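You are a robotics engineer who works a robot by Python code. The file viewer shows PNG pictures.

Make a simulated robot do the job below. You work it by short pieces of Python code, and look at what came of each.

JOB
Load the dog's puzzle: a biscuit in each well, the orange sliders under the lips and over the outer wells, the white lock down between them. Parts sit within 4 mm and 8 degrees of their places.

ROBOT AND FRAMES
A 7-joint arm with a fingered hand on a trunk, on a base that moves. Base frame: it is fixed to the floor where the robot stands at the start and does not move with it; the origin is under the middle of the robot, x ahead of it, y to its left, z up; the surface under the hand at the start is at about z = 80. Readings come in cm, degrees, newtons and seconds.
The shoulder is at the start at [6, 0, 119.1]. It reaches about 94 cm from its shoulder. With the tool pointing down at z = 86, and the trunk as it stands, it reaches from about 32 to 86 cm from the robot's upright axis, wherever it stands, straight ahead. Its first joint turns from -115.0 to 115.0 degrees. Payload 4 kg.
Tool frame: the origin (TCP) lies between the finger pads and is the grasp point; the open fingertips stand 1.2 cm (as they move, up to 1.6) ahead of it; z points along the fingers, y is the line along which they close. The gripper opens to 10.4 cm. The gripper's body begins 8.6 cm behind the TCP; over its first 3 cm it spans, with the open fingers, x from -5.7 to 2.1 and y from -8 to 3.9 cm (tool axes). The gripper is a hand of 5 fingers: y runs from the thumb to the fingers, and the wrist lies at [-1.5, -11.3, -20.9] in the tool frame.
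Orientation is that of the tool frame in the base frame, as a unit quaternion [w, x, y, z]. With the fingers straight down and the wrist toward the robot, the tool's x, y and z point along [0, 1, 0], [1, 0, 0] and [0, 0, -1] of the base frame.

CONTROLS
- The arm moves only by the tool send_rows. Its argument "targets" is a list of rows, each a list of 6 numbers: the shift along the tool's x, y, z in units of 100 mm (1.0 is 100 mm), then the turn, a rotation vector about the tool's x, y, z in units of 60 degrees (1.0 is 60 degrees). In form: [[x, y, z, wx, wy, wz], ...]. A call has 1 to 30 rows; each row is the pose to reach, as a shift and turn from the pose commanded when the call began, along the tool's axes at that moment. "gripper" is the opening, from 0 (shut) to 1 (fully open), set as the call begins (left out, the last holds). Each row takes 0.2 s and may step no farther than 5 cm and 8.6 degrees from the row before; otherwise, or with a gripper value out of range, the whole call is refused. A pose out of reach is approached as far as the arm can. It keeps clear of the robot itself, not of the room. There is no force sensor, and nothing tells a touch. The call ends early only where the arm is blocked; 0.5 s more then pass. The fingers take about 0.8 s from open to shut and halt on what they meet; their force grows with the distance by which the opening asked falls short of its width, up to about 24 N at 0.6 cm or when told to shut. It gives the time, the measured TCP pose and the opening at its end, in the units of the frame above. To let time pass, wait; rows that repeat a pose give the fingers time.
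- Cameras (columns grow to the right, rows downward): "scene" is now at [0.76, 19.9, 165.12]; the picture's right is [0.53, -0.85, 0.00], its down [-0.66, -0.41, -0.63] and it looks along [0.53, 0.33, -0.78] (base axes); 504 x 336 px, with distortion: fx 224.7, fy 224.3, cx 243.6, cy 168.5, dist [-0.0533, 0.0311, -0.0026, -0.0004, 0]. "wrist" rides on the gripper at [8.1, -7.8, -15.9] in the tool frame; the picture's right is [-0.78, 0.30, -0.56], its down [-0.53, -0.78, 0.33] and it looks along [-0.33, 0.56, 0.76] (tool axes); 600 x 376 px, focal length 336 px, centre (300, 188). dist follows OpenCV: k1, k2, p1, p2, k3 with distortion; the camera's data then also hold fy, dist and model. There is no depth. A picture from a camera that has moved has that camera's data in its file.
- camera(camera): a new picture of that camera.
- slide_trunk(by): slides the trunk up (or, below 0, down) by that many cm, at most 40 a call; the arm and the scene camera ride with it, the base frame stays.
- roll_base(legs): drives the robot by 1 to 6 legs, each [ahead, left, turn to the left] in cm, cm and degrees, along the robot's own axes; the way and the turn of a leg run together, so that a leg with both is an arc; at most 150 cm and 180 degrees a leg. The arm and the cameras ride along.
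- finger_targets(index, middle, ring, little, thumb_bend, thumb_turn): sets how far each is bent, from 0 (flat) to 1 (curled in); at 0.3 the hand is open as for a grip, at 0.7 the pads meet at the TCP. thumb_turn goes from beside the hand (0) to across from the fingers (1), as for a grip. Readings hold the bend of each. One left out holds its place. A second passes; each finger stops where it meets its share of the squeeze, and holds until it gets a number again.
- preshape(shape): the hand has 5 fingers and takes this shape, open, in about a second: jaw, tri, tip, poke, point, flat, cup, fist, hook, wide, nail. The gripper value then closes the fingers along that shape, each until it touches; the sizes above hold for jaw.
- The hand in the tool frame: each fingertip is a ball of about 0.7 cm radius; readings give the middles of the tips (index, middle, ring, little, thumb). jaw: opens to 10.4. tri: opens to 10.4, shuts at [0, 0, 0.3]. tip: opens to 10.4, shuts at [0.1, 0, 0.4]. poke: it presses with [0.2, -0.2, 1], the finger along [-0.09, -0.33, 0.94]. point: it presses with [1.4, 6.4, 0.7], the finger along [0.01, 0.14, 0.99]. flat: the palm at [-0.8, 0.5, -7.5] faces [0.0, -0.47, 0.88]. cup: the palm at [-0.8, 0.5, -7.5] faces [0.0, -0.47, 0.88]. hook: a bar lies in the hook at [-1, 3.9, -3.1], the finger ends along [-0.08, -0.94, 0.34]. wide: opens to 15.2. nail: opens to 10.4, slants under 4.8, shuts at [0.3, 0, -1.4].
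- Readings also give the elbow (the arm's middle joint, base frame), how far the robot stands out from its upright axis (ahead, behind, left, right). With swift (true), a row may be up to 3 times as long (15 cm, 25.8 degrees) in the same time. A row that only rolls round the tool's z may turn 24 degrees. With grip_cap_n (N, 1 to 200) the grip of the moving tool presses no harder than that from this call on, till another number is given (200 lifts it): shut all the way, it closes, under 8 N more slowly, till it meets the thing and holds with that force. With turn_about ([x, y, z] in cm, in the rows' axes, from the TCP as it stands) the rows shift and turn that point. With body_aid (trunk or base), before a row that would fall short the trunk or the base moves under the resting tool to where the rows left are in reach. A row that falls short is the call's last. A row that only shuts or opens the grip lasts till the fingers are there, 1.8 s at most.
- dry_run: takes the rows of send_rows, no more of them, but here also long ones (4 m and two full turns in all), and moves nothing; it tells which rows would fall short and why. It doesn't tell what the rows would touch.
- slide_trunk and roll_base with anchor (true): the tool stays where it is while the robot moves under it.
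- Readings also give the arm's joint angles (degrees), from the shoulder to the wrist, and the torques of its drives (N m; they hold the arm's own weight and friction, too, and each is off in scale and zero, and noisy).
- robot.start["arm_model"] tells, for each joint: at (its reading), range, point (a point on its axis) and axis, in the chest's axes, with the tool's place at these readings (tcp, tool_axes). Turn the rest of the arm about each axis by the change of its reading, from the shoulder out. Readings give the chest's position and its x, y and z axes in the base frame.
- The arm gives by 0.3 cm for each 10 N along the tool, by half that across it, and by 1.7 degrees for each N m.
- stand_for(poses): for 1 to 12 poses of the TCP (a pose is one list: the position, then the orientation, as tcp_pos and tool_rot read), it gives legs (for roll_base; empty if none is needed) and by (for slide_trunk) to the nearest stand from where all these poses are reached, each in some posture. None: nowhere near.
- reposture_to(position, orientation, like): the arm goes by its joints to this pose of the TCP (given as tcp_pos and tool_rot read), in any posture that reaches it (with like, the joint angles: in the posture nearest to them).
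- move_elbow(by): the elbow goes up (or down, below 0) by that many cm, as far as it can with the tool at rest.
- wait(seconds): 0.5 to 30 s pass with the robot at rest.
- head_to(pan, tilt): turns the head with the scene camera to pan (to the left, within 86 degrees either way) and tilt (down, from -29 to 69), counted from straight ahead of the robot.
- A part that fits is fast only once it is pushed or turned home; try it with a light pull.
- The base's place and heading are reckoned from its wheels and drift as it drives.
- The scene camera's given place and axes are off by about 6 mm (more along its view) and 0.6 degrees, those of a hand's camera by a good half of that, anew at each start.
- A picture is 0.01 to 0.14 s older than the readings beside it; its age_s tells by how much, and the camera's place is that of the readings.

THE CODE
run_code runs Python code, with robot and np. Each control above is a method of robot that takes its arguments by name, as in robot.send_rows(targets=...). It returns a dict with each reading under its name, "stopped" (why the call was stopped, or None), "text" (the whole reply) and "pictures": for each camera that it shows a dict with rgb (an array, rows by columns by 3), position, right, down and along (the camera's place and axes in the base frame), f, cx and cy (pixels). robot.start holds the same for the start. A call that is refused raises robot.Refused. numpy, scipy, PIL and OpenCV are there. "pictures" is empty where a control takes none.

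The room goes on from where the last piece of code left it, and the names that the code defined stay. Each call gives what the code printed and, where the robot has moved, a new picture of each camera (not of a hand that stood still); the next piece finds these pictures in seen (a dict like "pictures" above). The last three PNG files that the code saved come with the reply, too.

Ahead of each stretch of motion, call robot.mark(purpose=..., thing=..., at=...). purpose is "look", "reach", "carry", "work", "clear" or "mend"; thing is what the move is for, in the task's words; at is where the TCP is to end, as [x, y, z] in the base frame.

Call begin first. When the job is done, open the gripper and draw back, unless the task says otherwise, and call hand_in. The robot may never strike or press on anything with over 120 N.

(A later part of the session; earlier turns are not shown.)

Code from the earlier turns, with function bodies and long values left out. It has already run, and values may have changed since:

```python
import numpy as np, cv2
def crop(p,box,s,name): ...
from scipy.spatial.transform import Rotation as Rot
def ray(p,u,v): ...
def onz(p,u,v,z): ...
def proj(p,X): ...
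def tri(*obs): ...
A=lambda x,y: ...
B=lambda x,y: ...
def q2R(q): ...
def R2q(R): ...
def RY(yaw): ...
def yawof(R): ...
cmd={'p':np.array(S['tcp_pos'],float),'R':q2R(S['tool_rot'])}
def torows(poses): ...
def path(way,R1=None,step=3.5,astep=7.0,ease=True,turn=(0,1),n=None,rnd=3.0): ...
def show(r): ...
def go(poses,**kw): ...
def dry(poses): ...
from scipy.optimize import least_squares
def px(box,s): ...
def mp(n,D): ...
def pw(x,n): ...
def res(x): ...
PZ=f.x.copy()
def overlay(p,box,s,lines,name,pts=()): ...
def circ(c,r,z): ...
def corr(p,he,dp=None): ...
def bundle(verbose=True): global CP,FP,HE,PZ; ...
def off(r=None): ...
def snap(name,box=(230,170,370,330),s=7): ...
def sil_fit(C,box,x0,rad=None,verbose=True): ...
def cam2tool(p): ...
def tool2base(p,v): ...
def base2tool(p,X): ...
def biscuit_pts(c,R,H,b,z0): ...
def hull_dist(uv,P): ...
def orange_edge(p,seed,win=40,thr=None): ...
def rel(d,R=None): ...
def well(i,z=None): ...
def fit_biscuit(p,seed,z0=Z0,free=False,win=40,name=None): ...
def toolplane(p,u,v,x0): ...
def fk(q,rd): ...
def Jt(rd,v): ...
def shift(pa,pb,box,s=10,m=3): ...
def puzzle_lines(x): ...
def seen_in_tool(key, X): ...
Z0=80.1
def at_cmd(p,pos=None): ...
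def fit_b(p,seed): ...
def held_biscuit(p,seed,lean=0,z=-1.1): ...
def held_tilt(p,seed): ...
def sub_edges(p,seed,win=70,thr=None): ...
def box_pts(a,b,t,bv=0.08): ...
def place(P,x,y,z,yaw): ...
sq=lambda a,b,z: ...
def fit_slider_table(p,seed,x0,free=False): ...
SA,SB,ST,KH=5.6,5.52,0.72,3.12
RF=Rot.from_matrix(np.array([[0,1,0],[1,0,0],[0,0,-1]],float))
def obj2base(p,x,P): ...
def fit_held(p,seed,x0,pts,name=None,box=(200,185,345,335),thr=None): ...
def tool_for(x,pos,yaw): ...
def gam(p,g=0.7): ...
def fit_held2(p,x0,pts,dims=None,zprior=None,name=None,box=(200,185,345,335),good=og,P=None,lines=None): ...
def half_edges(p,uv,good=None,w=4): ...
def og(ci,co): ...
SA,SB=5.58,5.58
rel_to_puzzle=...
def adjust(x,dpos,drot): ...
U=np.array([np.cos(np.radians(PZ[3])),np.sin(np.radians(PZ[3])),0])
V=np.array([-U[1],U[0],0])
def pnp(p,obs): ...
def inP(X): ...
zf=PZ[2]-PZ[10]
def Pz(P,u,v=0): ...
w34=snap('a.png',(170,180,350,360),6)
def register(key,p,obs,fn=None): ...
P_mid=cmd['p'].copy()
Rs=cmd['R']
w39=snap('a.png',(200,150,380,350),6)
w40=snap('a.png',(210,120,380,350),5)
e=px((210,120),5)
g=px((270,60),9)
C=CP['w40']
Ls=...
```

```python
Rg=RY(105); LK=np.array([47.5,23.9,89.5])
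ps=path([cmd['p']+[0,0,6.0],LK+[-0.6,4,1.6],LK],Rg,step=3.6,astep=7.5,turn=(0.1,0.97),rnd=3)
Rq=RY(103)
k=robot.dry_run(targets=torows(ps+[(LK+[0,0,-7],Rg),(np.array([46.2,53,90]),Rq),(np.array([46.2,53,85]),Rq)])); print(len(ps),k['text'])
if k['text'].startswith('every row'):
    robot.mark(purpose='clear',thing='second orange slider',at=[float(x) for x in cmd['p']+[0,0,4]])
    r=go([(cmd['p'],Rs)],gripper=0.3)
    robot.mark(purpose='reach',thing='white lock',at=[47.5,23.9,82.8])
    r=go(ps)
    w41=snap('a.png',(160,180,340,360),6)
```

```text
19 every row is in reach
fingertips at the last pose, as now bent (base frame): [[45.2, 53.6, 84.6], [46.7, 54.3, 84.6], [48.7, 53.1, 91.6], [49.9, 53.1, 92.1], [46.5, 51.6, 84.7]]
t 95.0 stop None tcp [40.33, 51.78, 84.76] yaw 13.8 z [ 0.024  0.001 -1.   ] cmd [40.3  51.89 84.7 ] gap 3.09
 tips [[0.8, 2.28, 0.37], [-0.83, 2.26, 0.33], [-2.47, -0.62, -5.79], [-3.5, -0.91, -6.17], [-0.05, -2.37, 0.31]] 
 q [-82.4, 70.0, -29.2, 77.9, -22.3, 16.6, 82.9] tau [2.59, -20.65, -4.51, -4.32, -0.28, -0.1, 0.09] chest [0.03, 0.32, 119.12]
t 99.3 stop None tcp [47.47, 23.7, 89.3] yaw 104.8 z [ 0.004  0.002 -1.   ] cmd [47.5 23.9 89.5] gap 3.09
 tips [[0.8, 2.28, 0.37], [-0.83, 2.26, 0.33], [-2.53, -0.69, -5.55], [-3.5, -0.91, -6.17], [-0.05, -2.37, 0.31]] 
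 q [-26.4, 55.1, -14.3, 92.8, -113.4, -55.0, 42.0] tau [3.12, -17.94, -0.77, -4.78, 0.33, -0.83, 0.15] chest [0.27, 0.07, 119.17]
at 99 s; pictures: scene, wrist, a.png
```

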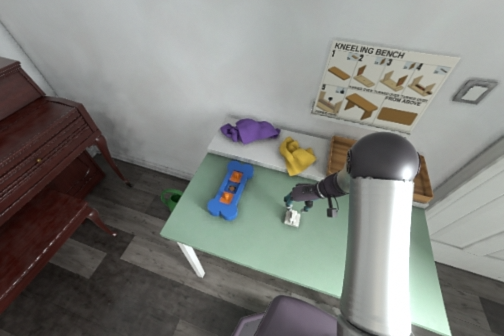

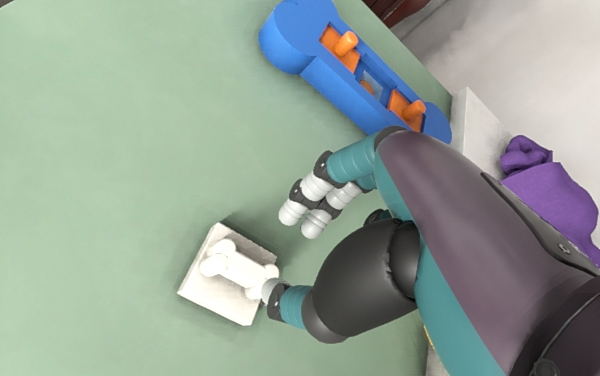

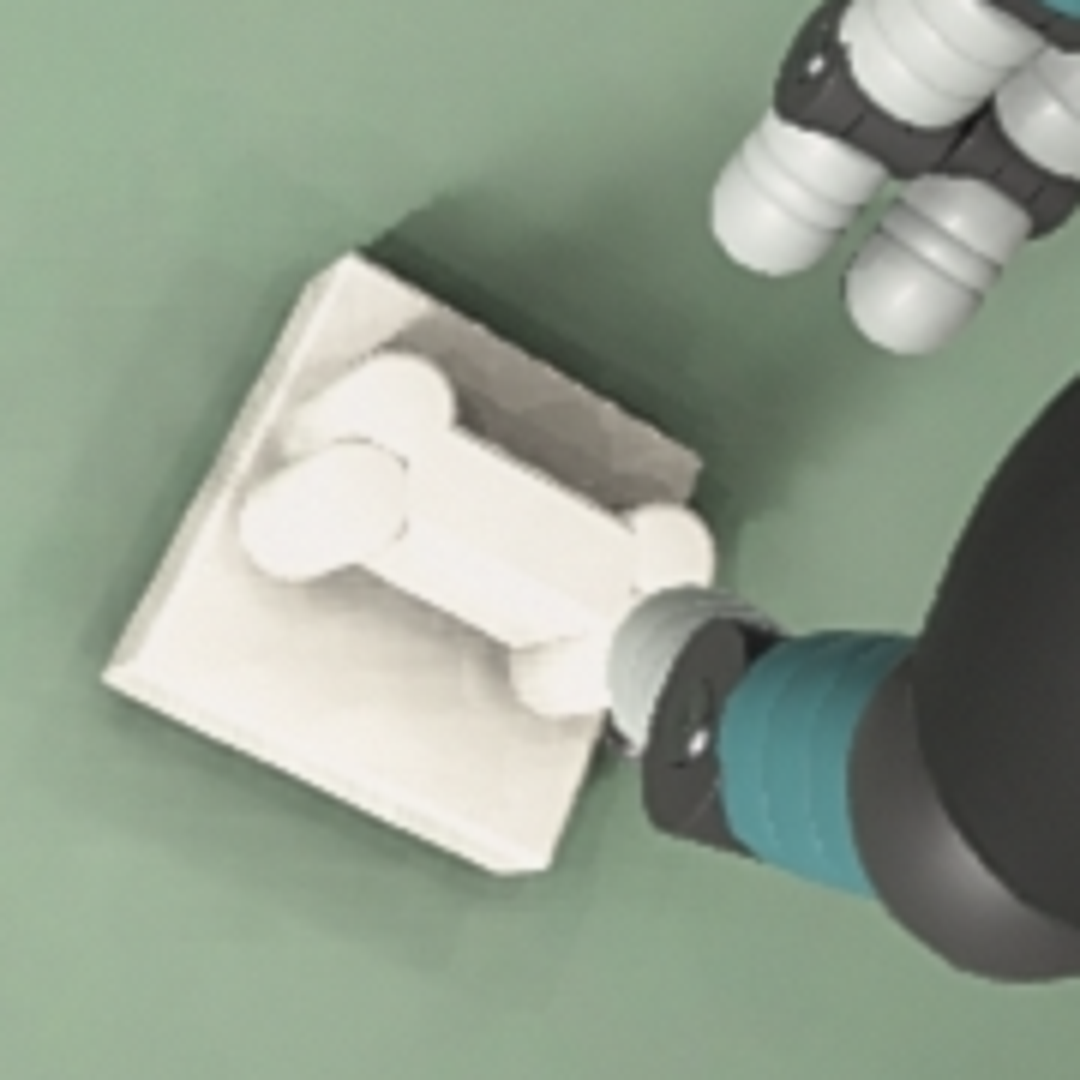

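```python
def wg(ci,co): return ci[0]>=ci[1]-4 and ci[0]>110 and ci[0]>co[0]+25 and (co[1]>co[0]+4 or co[2]>co[0]+15)
h=px((160,180),6)
C=corr(at_cmd(w41,cmd['p']+[0,0,-0.1]),HE); print(cam2tool(w41)[0])
x=np.array([47.5,23.9,15,5.6,5.6,1.2])
for it in range(5):
    pr=lambda x:proj(C,place(box_pts(*x[3:6],0.08),x[0],x[1],Z0,x[2]))
    E=half_edges(w41,pr(x),wg,6 if it<2 else 3.6)
    cor=lambda x,sx,sy,z:proj(C,place(np.array([[sx*(x[3]/2-.03),sy*(x[4]/2-.03),z]]),x[0],x[1],Z0,x[2]))[0]
    f=least_squares(lambda x:np.r_[hull_dist(pr(x),E),3*(cor(x,-1,1,x[5]-.03)-h(354,252)),3*(cor(x,-1,1,0.03)-h(308,283)),3*(cor(x,1,-1,x[5]-.03)-h(548,865)),3*(cor(x,1,-1,0.03)-h(500,874))],x,loss='cauchy',f_scale=1);x=f.x
print(x.round(2),len(E),round(f.cost,1))
lk=x
for z in (83,83.3,83.6):
    print(z,[Rot.from_euler('z',-lk[2],degrees=True).apply(onz(C,*h(*xy),z)-[lk[0],lk[1],0])[:2].round(2).tolist() for xy in [(405,402),(360,497),(668,555),(458,428),(615,518),(410,525),(570,608)]])
im=w41['rgb'].astype(float); im=np.clip((im-150)*2.4,0,255).astype(np.uint8)
q=dict(C);q['rgb']=im
overlay(q,(170,210,290,340),9,[(place(sq(x[3],x[4],x[5]),x[0],x[1],Z0,x[2]),'red'),(place(sq(x[3],x[4],0),x[0],x[1],Z0,x[2]),'blue')],'a.png')
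```

```text
[47.67297306 23.83614983 89.39571644]
[47.42 23.88 15.16  5.55  5.6   1.56] 224 9.4
83 [[-1.7, 0.87], [-1.7, -0.37], [2.18, 0.82], [-0.98, 0.91], [1.33, 0.9], [-1.02, -0.38], [1.22, -0.35]]
83.3 [[-1.79, 0.76], [-1.78, -0.47], [2.04, 0.7], [-1.07, 0.8], [1.21, 0.78], [-1.11, -0.48], [1.1, -0.44]]
83.6 [[-1.87, 0.64], [-1.87, -0.57], [1.91, 0.59], [-1.17, 0.68], [1.08, 0.67], [-1.21, -0.58], [0.97, -0.54]]
at 99 s; pictures: a.png
```

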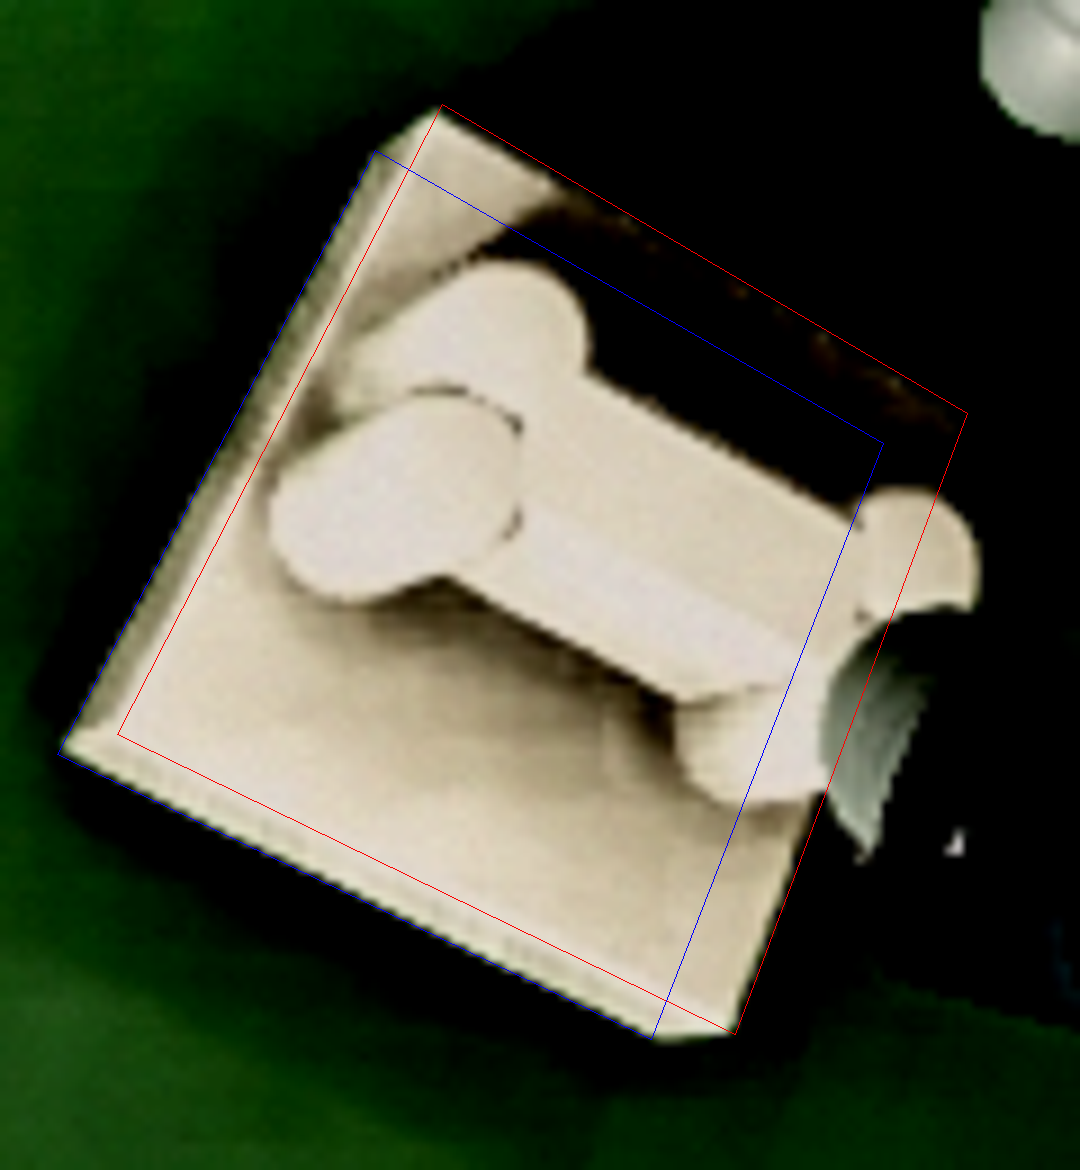

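```python
Rg=RY(105.2); T=np.r_[lk[:2],0]-Rg.apply([0.0,-0.05,0]);T[2]=83.1
r=go(path([T+[0,0,2.5],T],Rg,step=1.6,turn=(0,0.6),rnd=1),gripper=0.34)
w42=snap('a.png',(200,170,380,350),6)
LA,LT,LH=5.57,1.5,3.55
PL=box_pts(LA,LA,LT,0.08)
RF_sl=RF
RF=Rot.from_matrix(np.array([[-1,0,0],[0,1,0],[0,0,-1]],float).T)   # lock axes in the tool: handle along -x
LL=[(sq(LA,LA,LT),'red'),(sq(LA,LA,0),'blue')]+[(circ([a_*1.9,b_*0.6],0.6,LH),'green') for a_ in (1,-1) for b_ in (1,-1)]
x42=fit_held2(w42,[0,-0.05,2.9,0,0,0],[],zprior=2.92,name='b.png',good=wg,P=PL,lines=LL)
```

```text
t 100.9 stop None tcp [47.37, 23.79, 82.93] yaw 105.3 z [ 0.  0. -1.] cmd [47.4  23.93 83.1 ] gap 3.41
 tips [[0.84, 2.47, 0.31], [-0.92, 2.5, 0.39], [-2.53, -0.69, -5.55], [-3.5, -0.91, -6.17], [0.07, -2.62, 0.25]] 
 q [-24.9, 63.8, -12.1, 89.3, -109.8, -51.9, 36.5] tau [2.85, -18.67, 0.39, -4.1, 0.29, -0.67, 0.1] chest [0.28, 0.08, 119.17]
held [-0.03 -0.09  2.92  0.53  0.78  0.26] n 149 cost 1.7 [-0.]
at 101 s; pictures: scene, wrist, a.png, b.png
```

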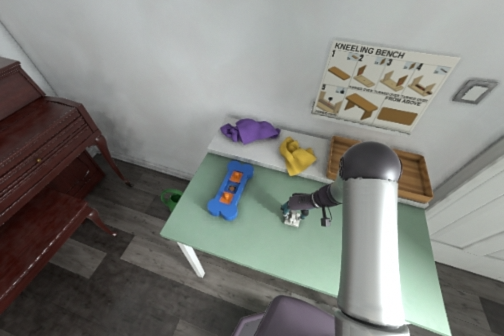

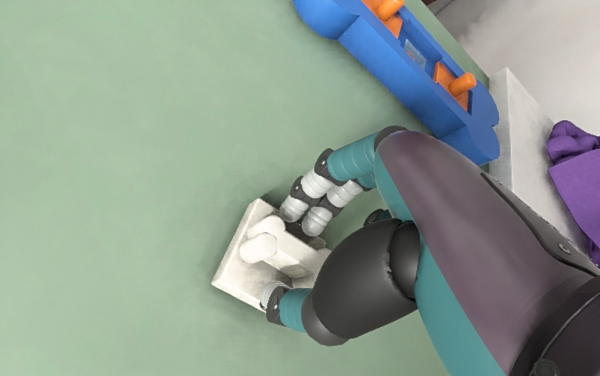

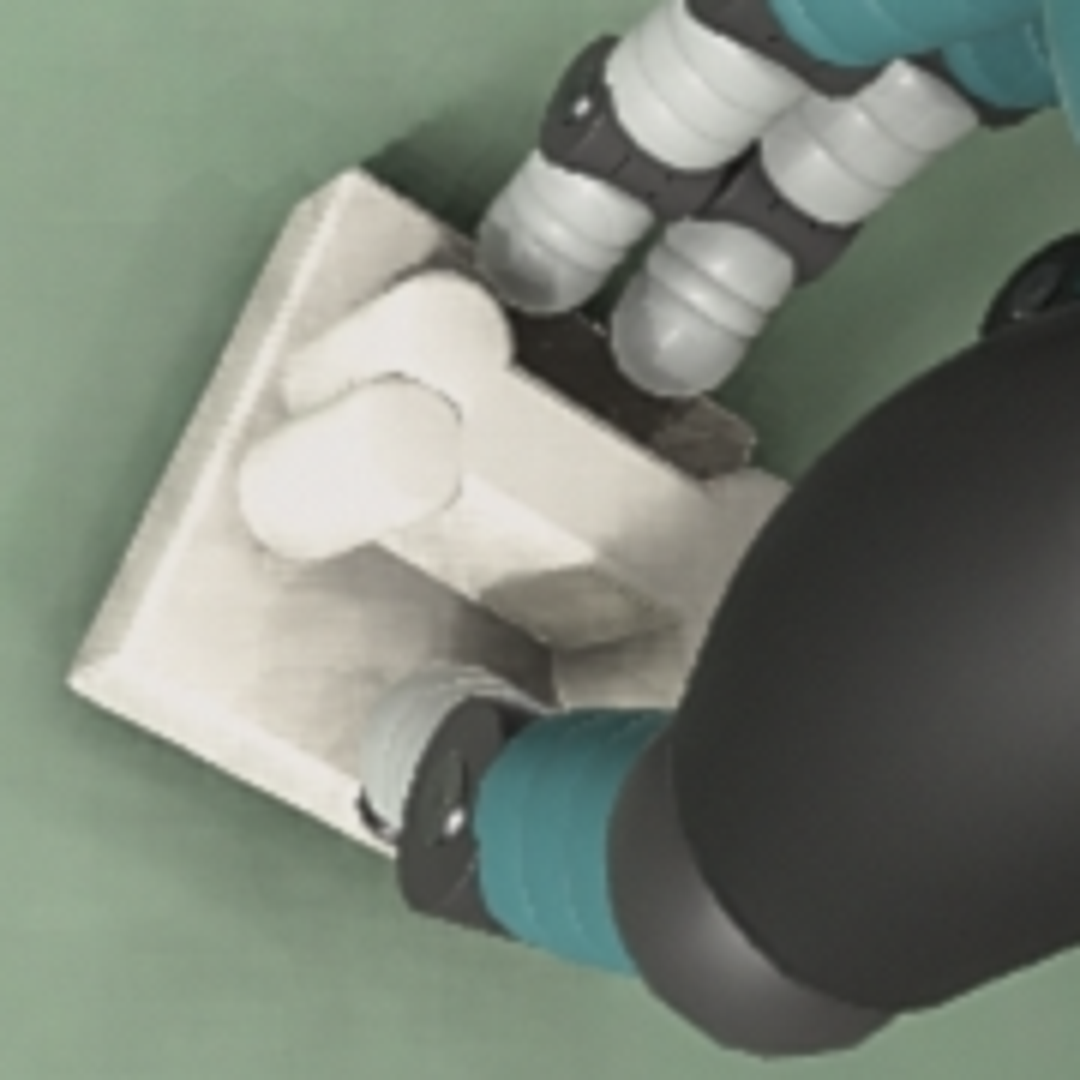

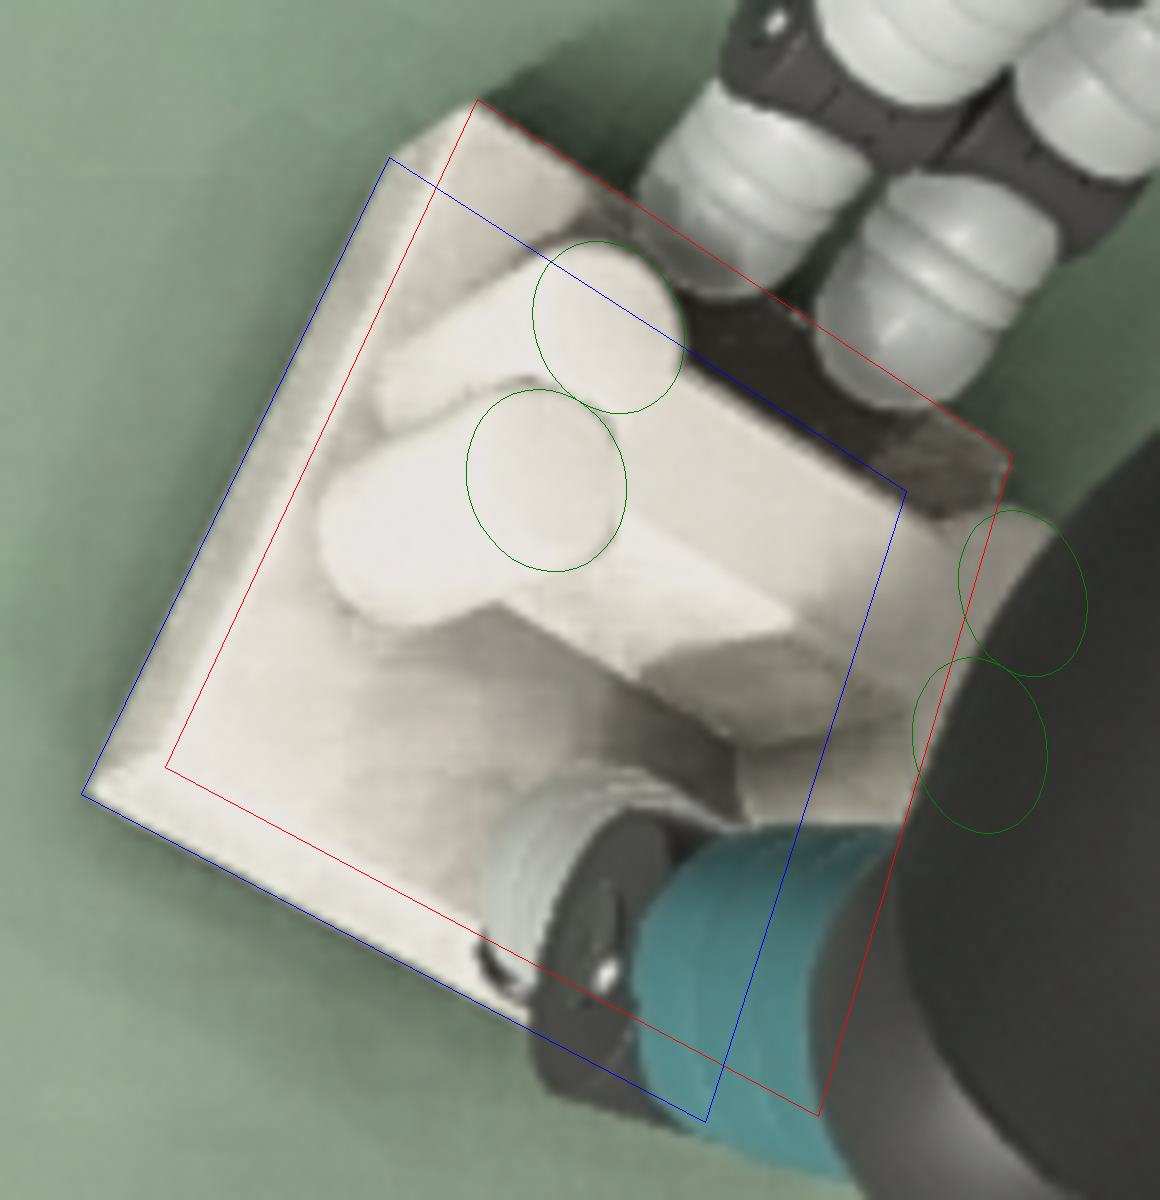

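```python
r=go([(cmd['p'],Rg)],gripper=0,grip_cap_n=8)
robot.mark(purpose='carry',thing='white lock',at=[46.2,53.0,85.5])
if 0.5<r['finger_gap']<2.2:
    r=go([(cmd['p']+[0,0,h_],Rg) for h_ in (0.7,1.8,3.0)])
w43=snap('a.png',(200,170,380,350),6)
x43=fit_held2(w43,x42,[],zprior=2.92,name='b.png',good=wg,P=PL,lines=LL)
```

```text
t 102.3 stop None tcp [47.36, 23.79, 82.91] yaw 105.3 z [ 0.002  0.    -1.   ] cmd [47.4  23.93 83.1 ] gap 0.82
 tips [[0.95, 1.01, 0.5], [-0.94, 1.2, 0.37], [-2.56, -0.67, -5.85], [-3.6, -0.86, -6.48], [-0.07, -1.46, 0.28]] 
 q [-24.9, 63.8, -12.1, 89.3, -109.8, -51.9, 36.5] tau [2.66, -19.07, -0.88, -4.09, 0.32, -0.85, -0.02] chest [0.28, 0.08, 119.17]
t 103.5 stop None tcp [47.43, 23.76, 85.87] yaw 105.3 z [ 0.002  0.    -1.   ] cmd [47.4  23.93 86.1 ] gap 0.83
 tips [[0.85, 0.93, 0.41], [-0.94, 1.2, 0.37], [-2.47, -0.53, -6.46], [-3.69, -0.58, -7.01], [-0.07, -1.46, 0.28]] 
 q [-25.8, 59.8, -13.4, 91.0, -111.4, -53.6, 38.9] tau [2.32, -19.26, -1.0, -3.71, 0.38, -0.88, 0.15] chest [0.27, 0.08, 119.17]
held [ 0.08 -0.17  2.93  0.37  1.51 -4.6 ] n 188 cost 2.1 [0.3]
at 104 s; pictures: scene, wrist, a.png, b.png
```

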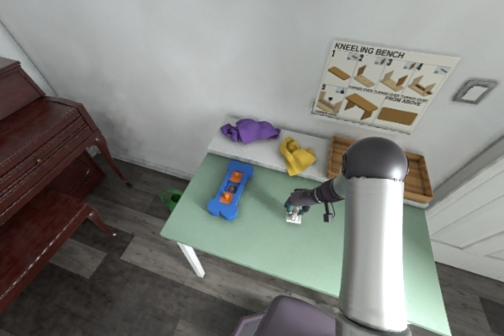

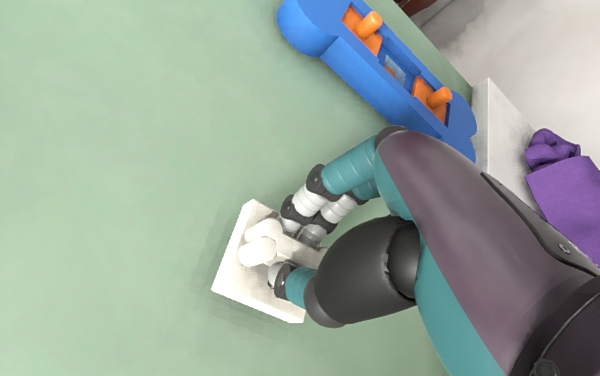

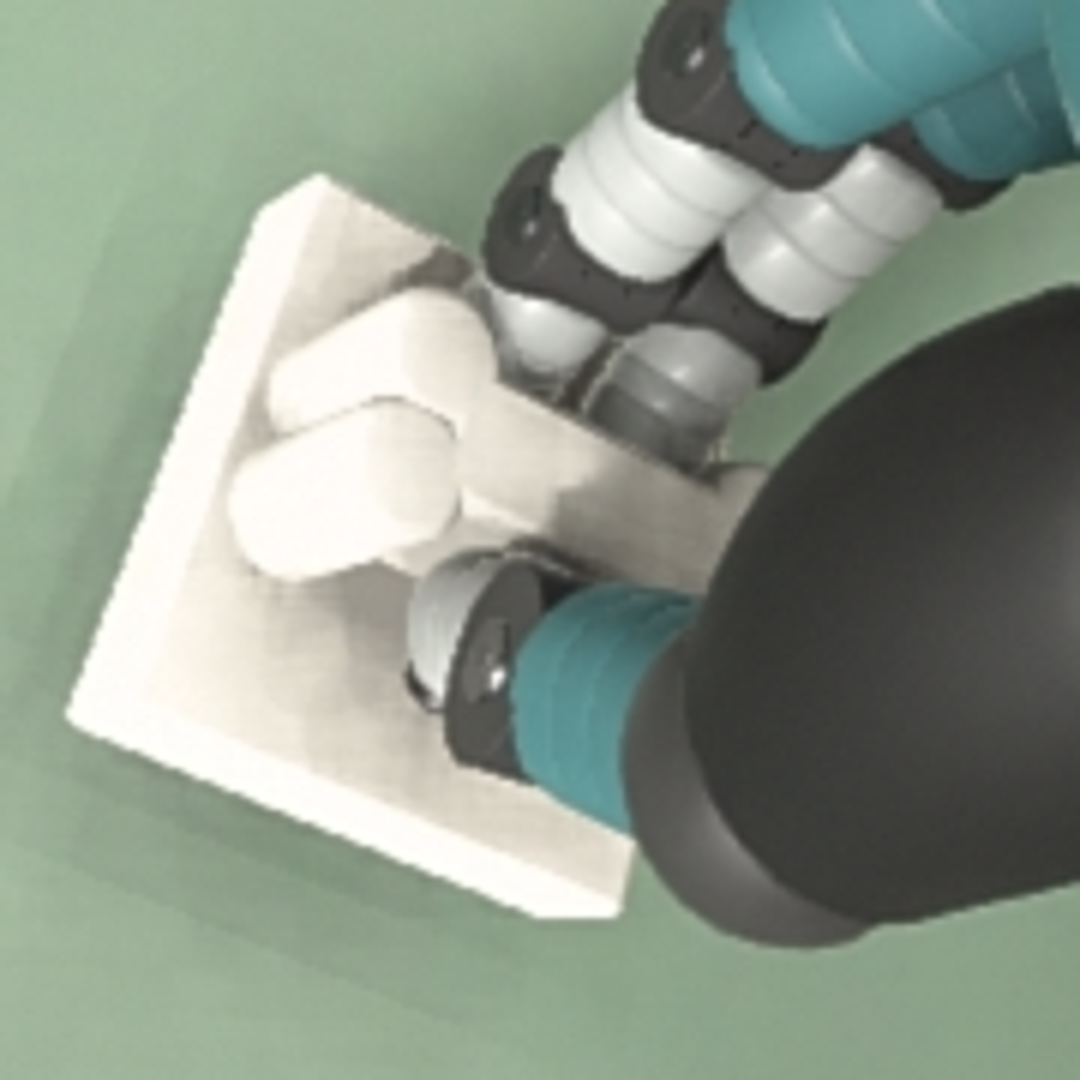

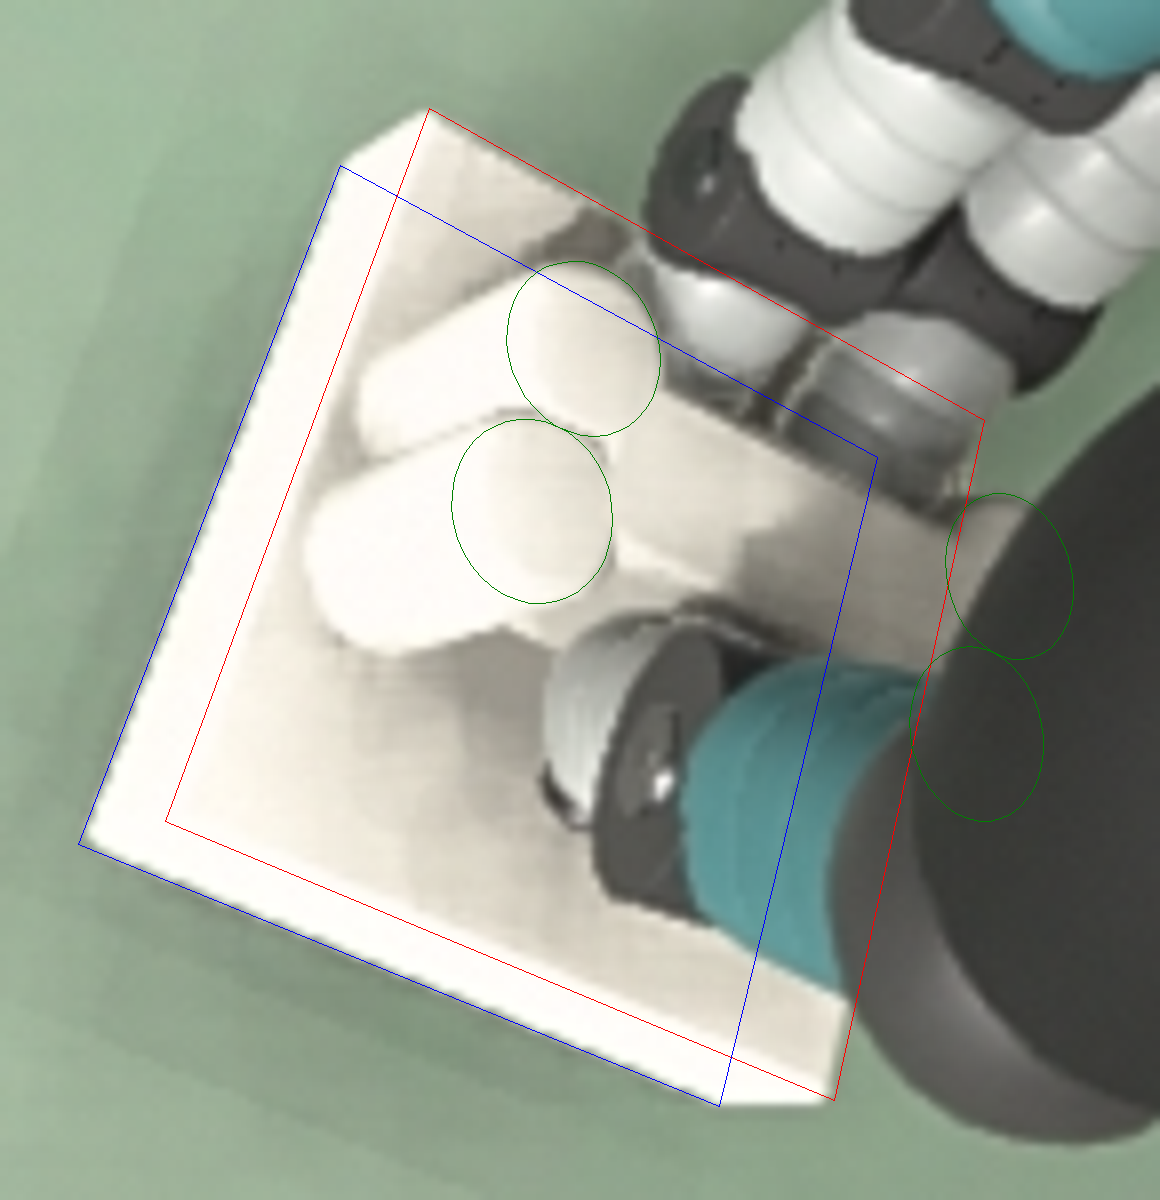

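```python
xs=x43.copy(); xs[3:5]-=[0.3,0.4]
Tp,Rp=tool_for(xs,well(0,84.3),PZ[3]); Tp+=[0,0.1,0.05]; print(Tp,yawof(Rp))
ps=path([cmd['p']+[0,1.5,4.0],Tp+[0.5,-2.2,2.8],Tp],Rp,step=3.4,turn=(0.05,0.85))
r=go(ps)
w44=snap('a.png',(130,130,380,360),5)
overlay(corr(w44,HE),(130,130,380,360),5,puzzle_lines(PZ)[:1],'b.png')
```

```text
[46.23478968 53.24183638 87.28130418] 98.34820778878832
t 106.6 stop None tcp [46.31, 53.26, 87.25] yaw 98.6 z [ 0.018  0.003 -1.   ] cmd [46.23 53.24 87.28] gap 0.83
 tips [[0.85, 0.93, 0.41], [-0.94, 1.2, 0.37], [-2.47, -0.53, -6.46], [-3.7, -0.46, -6.98], [0.07, -1.38, 0.32]] 
 q [-51.4, 71.5, -14.2, 59.2, -112.3, -43.7, 81.2] tau [2.79, -22.81, 0.01, -7.17, 0.53, -0.13, 0.06] chest [0.15, 0.35, 119.06]
at 107 s; pictures: scene, wrist, a.png, b.png
```

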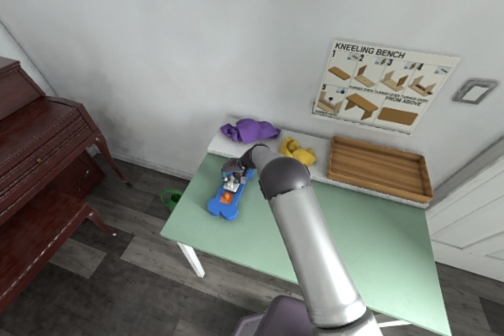

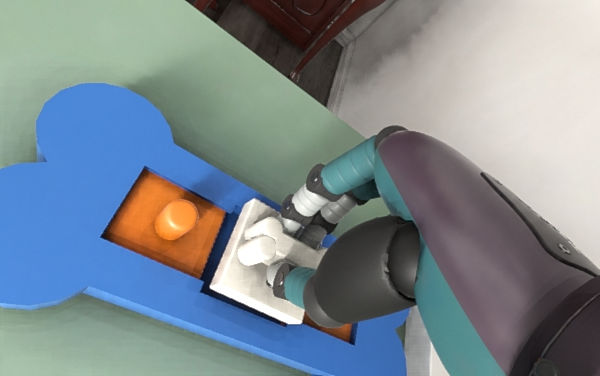

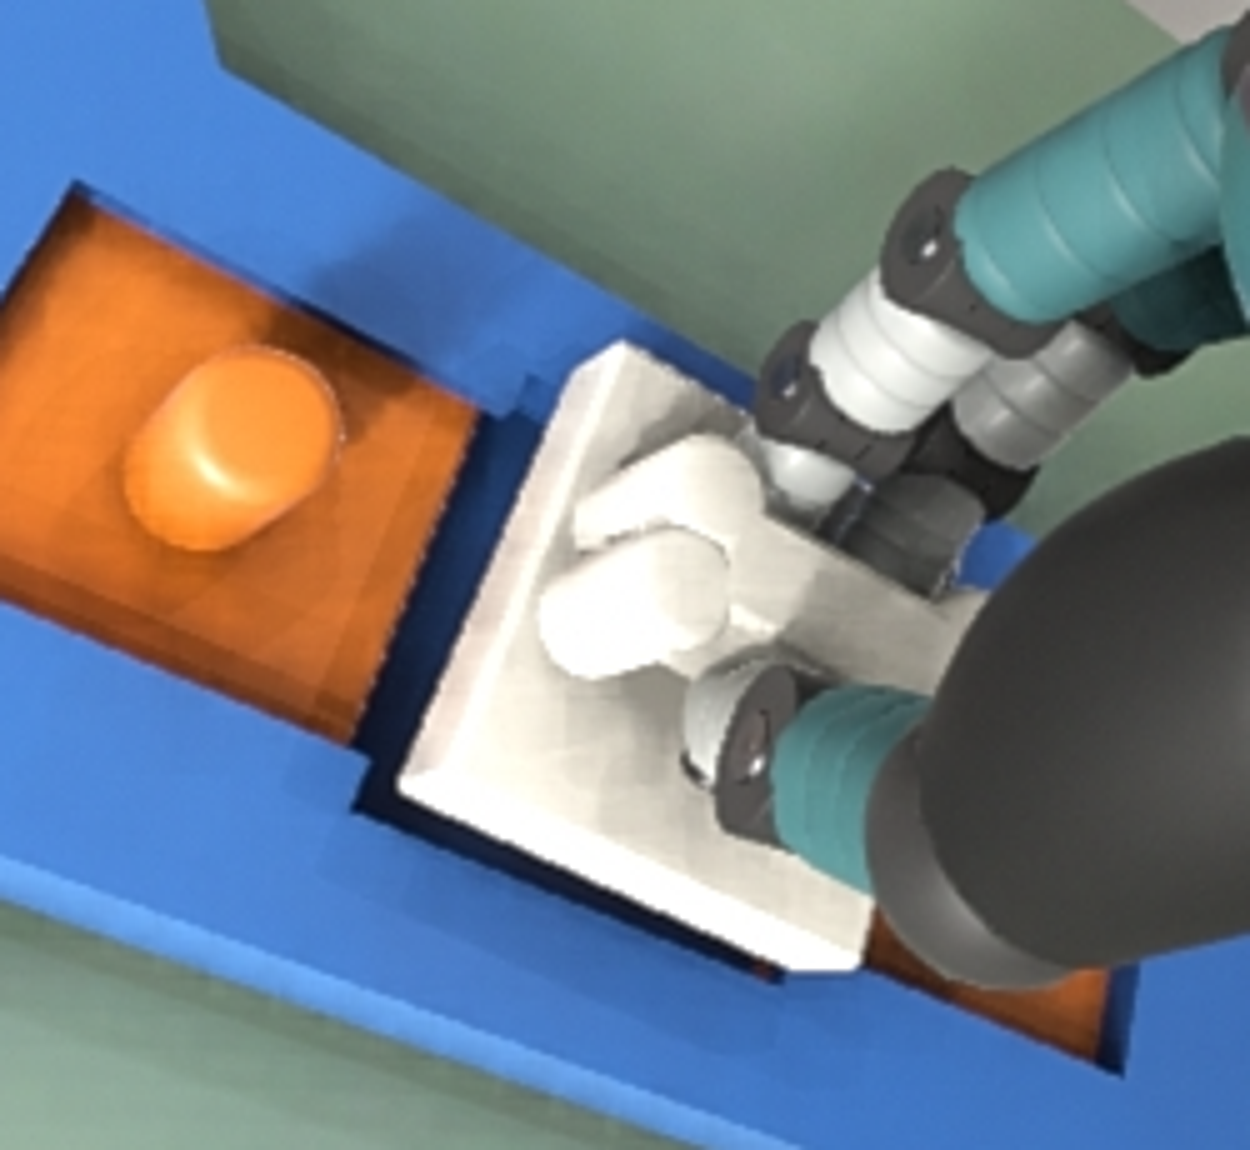

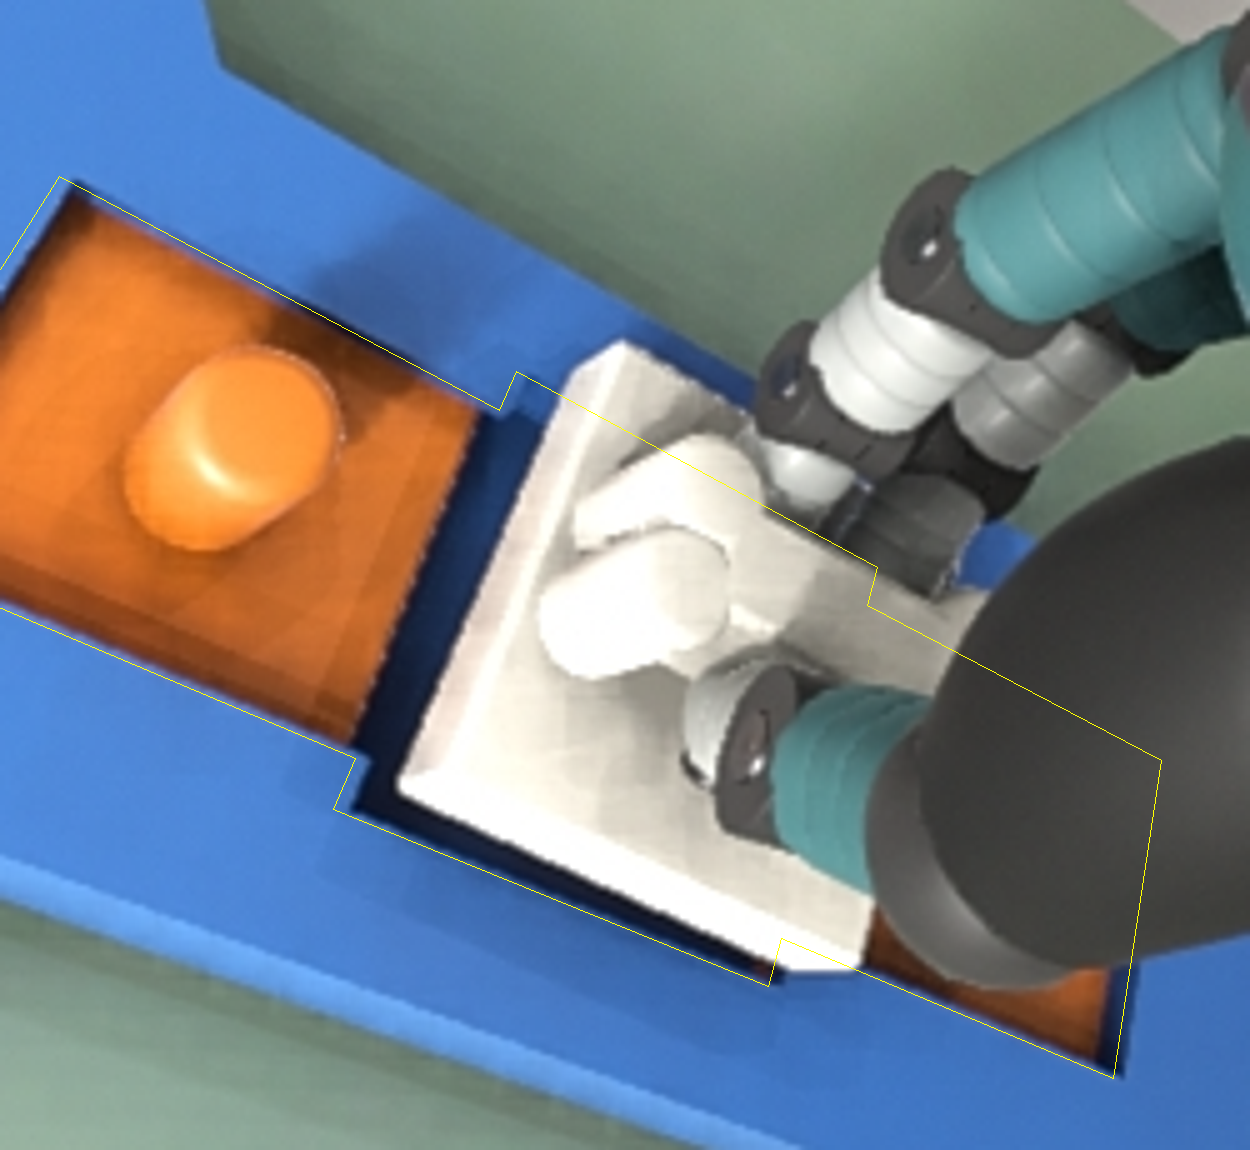

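```python
j=px((130,130),5)
register('w44',w44,[(('end',-1,1),j(75,178)),(('lip',-1,1),j(507,416)),(('gap',-1,1),j(527,372)),(('lip',-1,-1),j(370,758)),(('gap',-1,-1),j(349,810)),(('gap',1,-1),j(782,986)),(('end',1,-1),j(1124,1080)),(('end',-1,-1),(100.5,237))])
ptsL=[([-LA/2+.03,LA/2-.03,LT-.03],j(624,339)),([LA/2-.03,-LA/2+.03,LT-.03],j(859,968)),([LA/2-.03,-LA/2+.03,.03],j(790,971)),([-LA/2+.03,-LA/2+.03,.03],j(397,789))]
for zp in (None,2.93):
    x44=fit_held2(w44,x43,ptsL,zprior=zp,name='a.png',good=wg,P=PL,lines=LL)
    print([v.round(2) for v in rel_to_puzzle('w44',x44)])
overlay(CP['w44'],(90,150,370,355),4,puzzle_lines(PZ)[:1]+[(Pz(circ([0,0],.7,KH),-5.98),'green'),(Pz(sq(SA,SB,ST),-5.98),'cyan')],'b.png')
```

```text
pose corr [-0.11 -0.13  0.01  0.08  0.1   0.09] rms 1.08
held [ 0.17 -0.23  2.77  0.28  1.85 -2.83] n 187 cost 3.0 [ 0.7  0.4  0.4 -0.6  0.3 -0.8 -0.7  0.3]
[array([-0.09, -0.07,  0.86]), array([-0.14,  0.82, -1.3 ])]
held [ 0.14 -0.2   2.88  0.43  1.84 -2.76] n 187 cost 7.4 [ 0.3  1.4 -0.5 -1.1 -0.5 -1.1 -0.6  0.1 -1.5]
[array([-0.05, -0.04,  0.75]), array([-0.3 ,  0.81, -1.37])]
at 107 s; pictures: a.png, b.png
```

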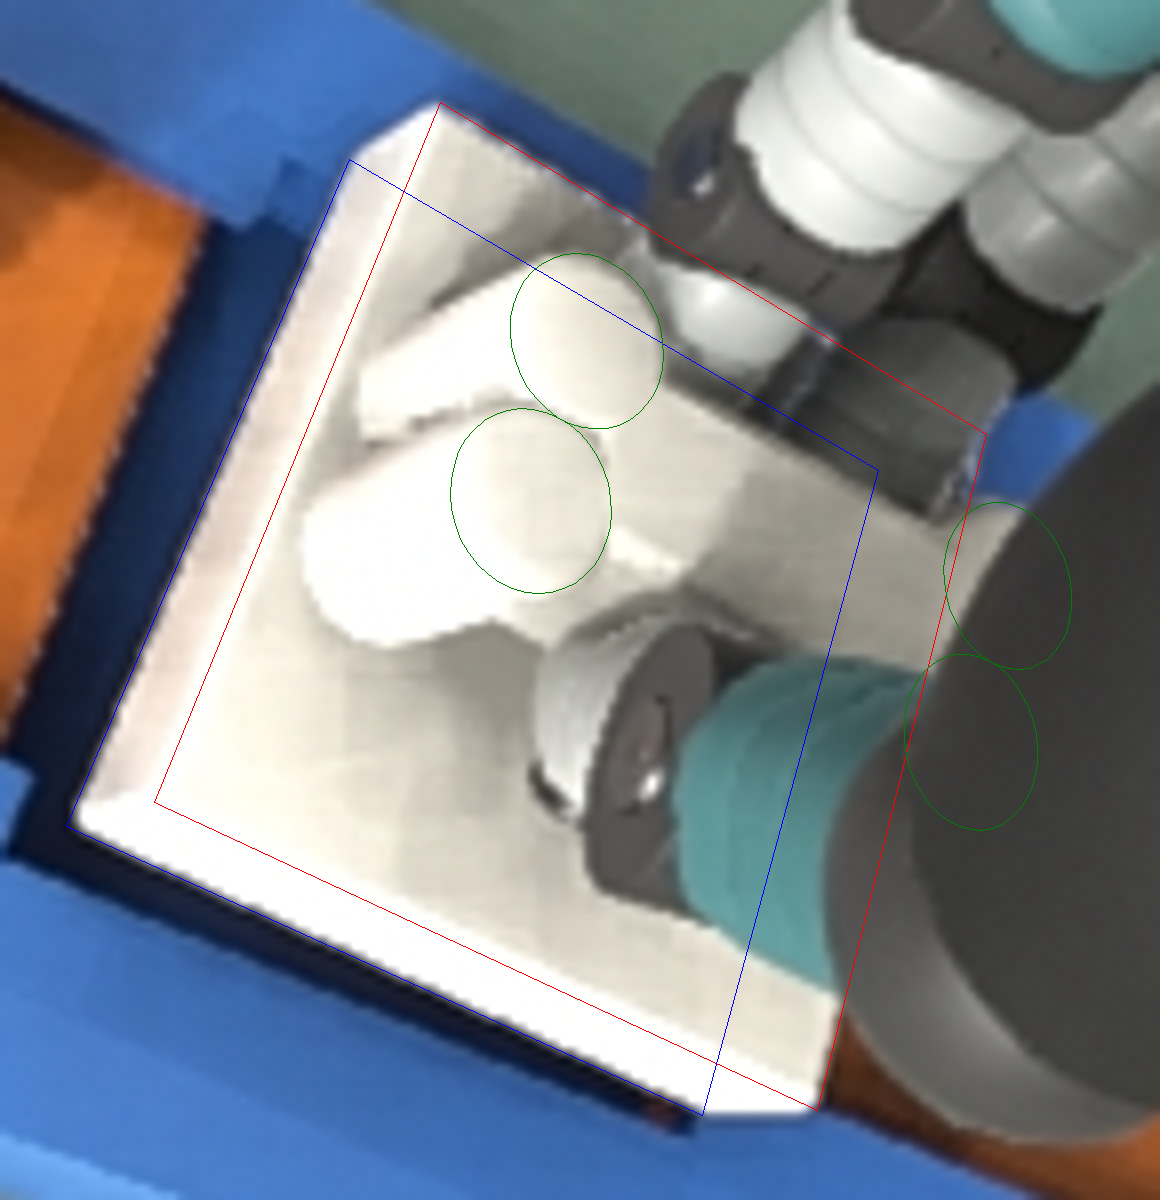

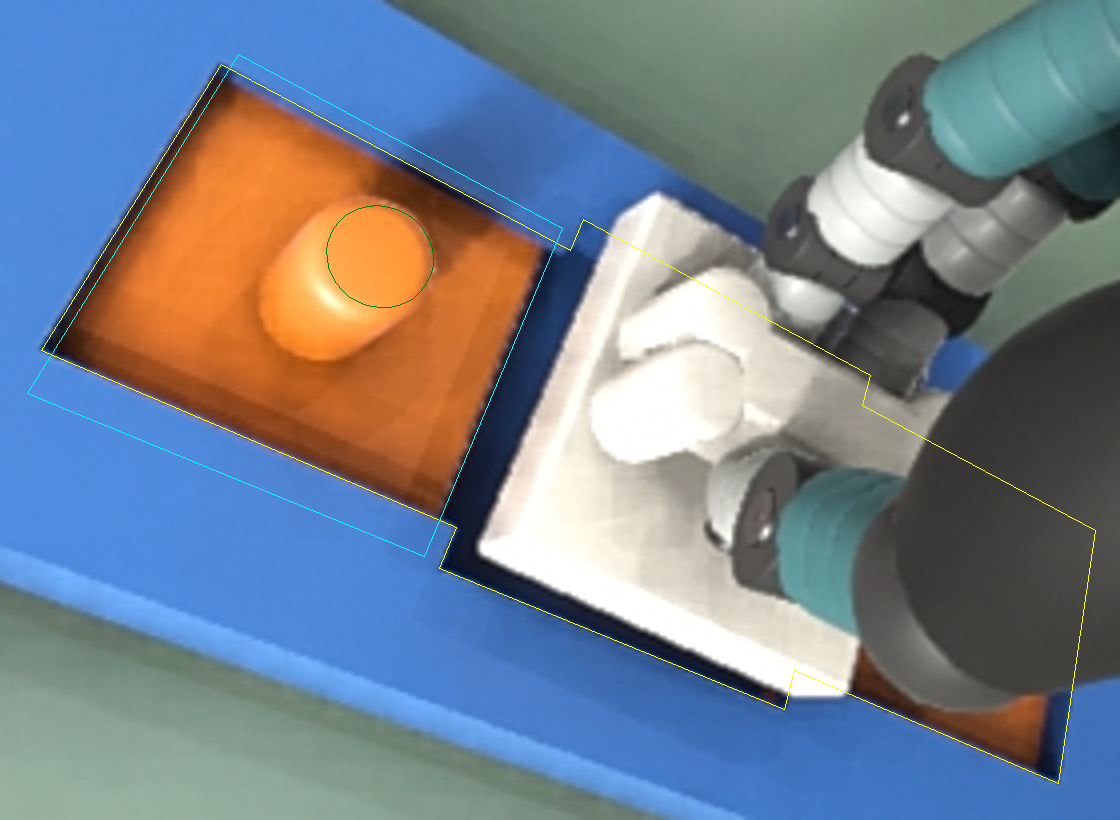

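```python
p1,R1=adjust(x44,[0.05,0.04,0],[0.2,-0.5,1.35])
r=go([(p1+[0,0,-h_],R1) for h_ in (0.15,0.45,0.8,1.2,1.6,1.95)])
w45=snap('a.png',(130,130,380,360),5)
```

```text
t 108.1 stop None tcp [46.2, 53.24, 85.52] yaw 99.8 z [ 0.023  0.01  -1.   ] cmd [46.25 53.28 85.33] gap 0.83
 tips [[0.85, 0.93, 0.41], [-0.94, 1.2, 0.37], [-2.47, -0.53, -6.46], [-3.7, -0.46, -6.98], [0.07, -1.38, 0.32]] 
 q [-50.9, 73.7, -13.5, 57.9, -111.5, -43.1, 78.9] tau [2.22, -21.82, -0.15, -6.36, 0.43, 0.02, 0.08] chest [0.14, 0.33, 119.06]
at 108 s; pictures: scene, wrist, a.png
```

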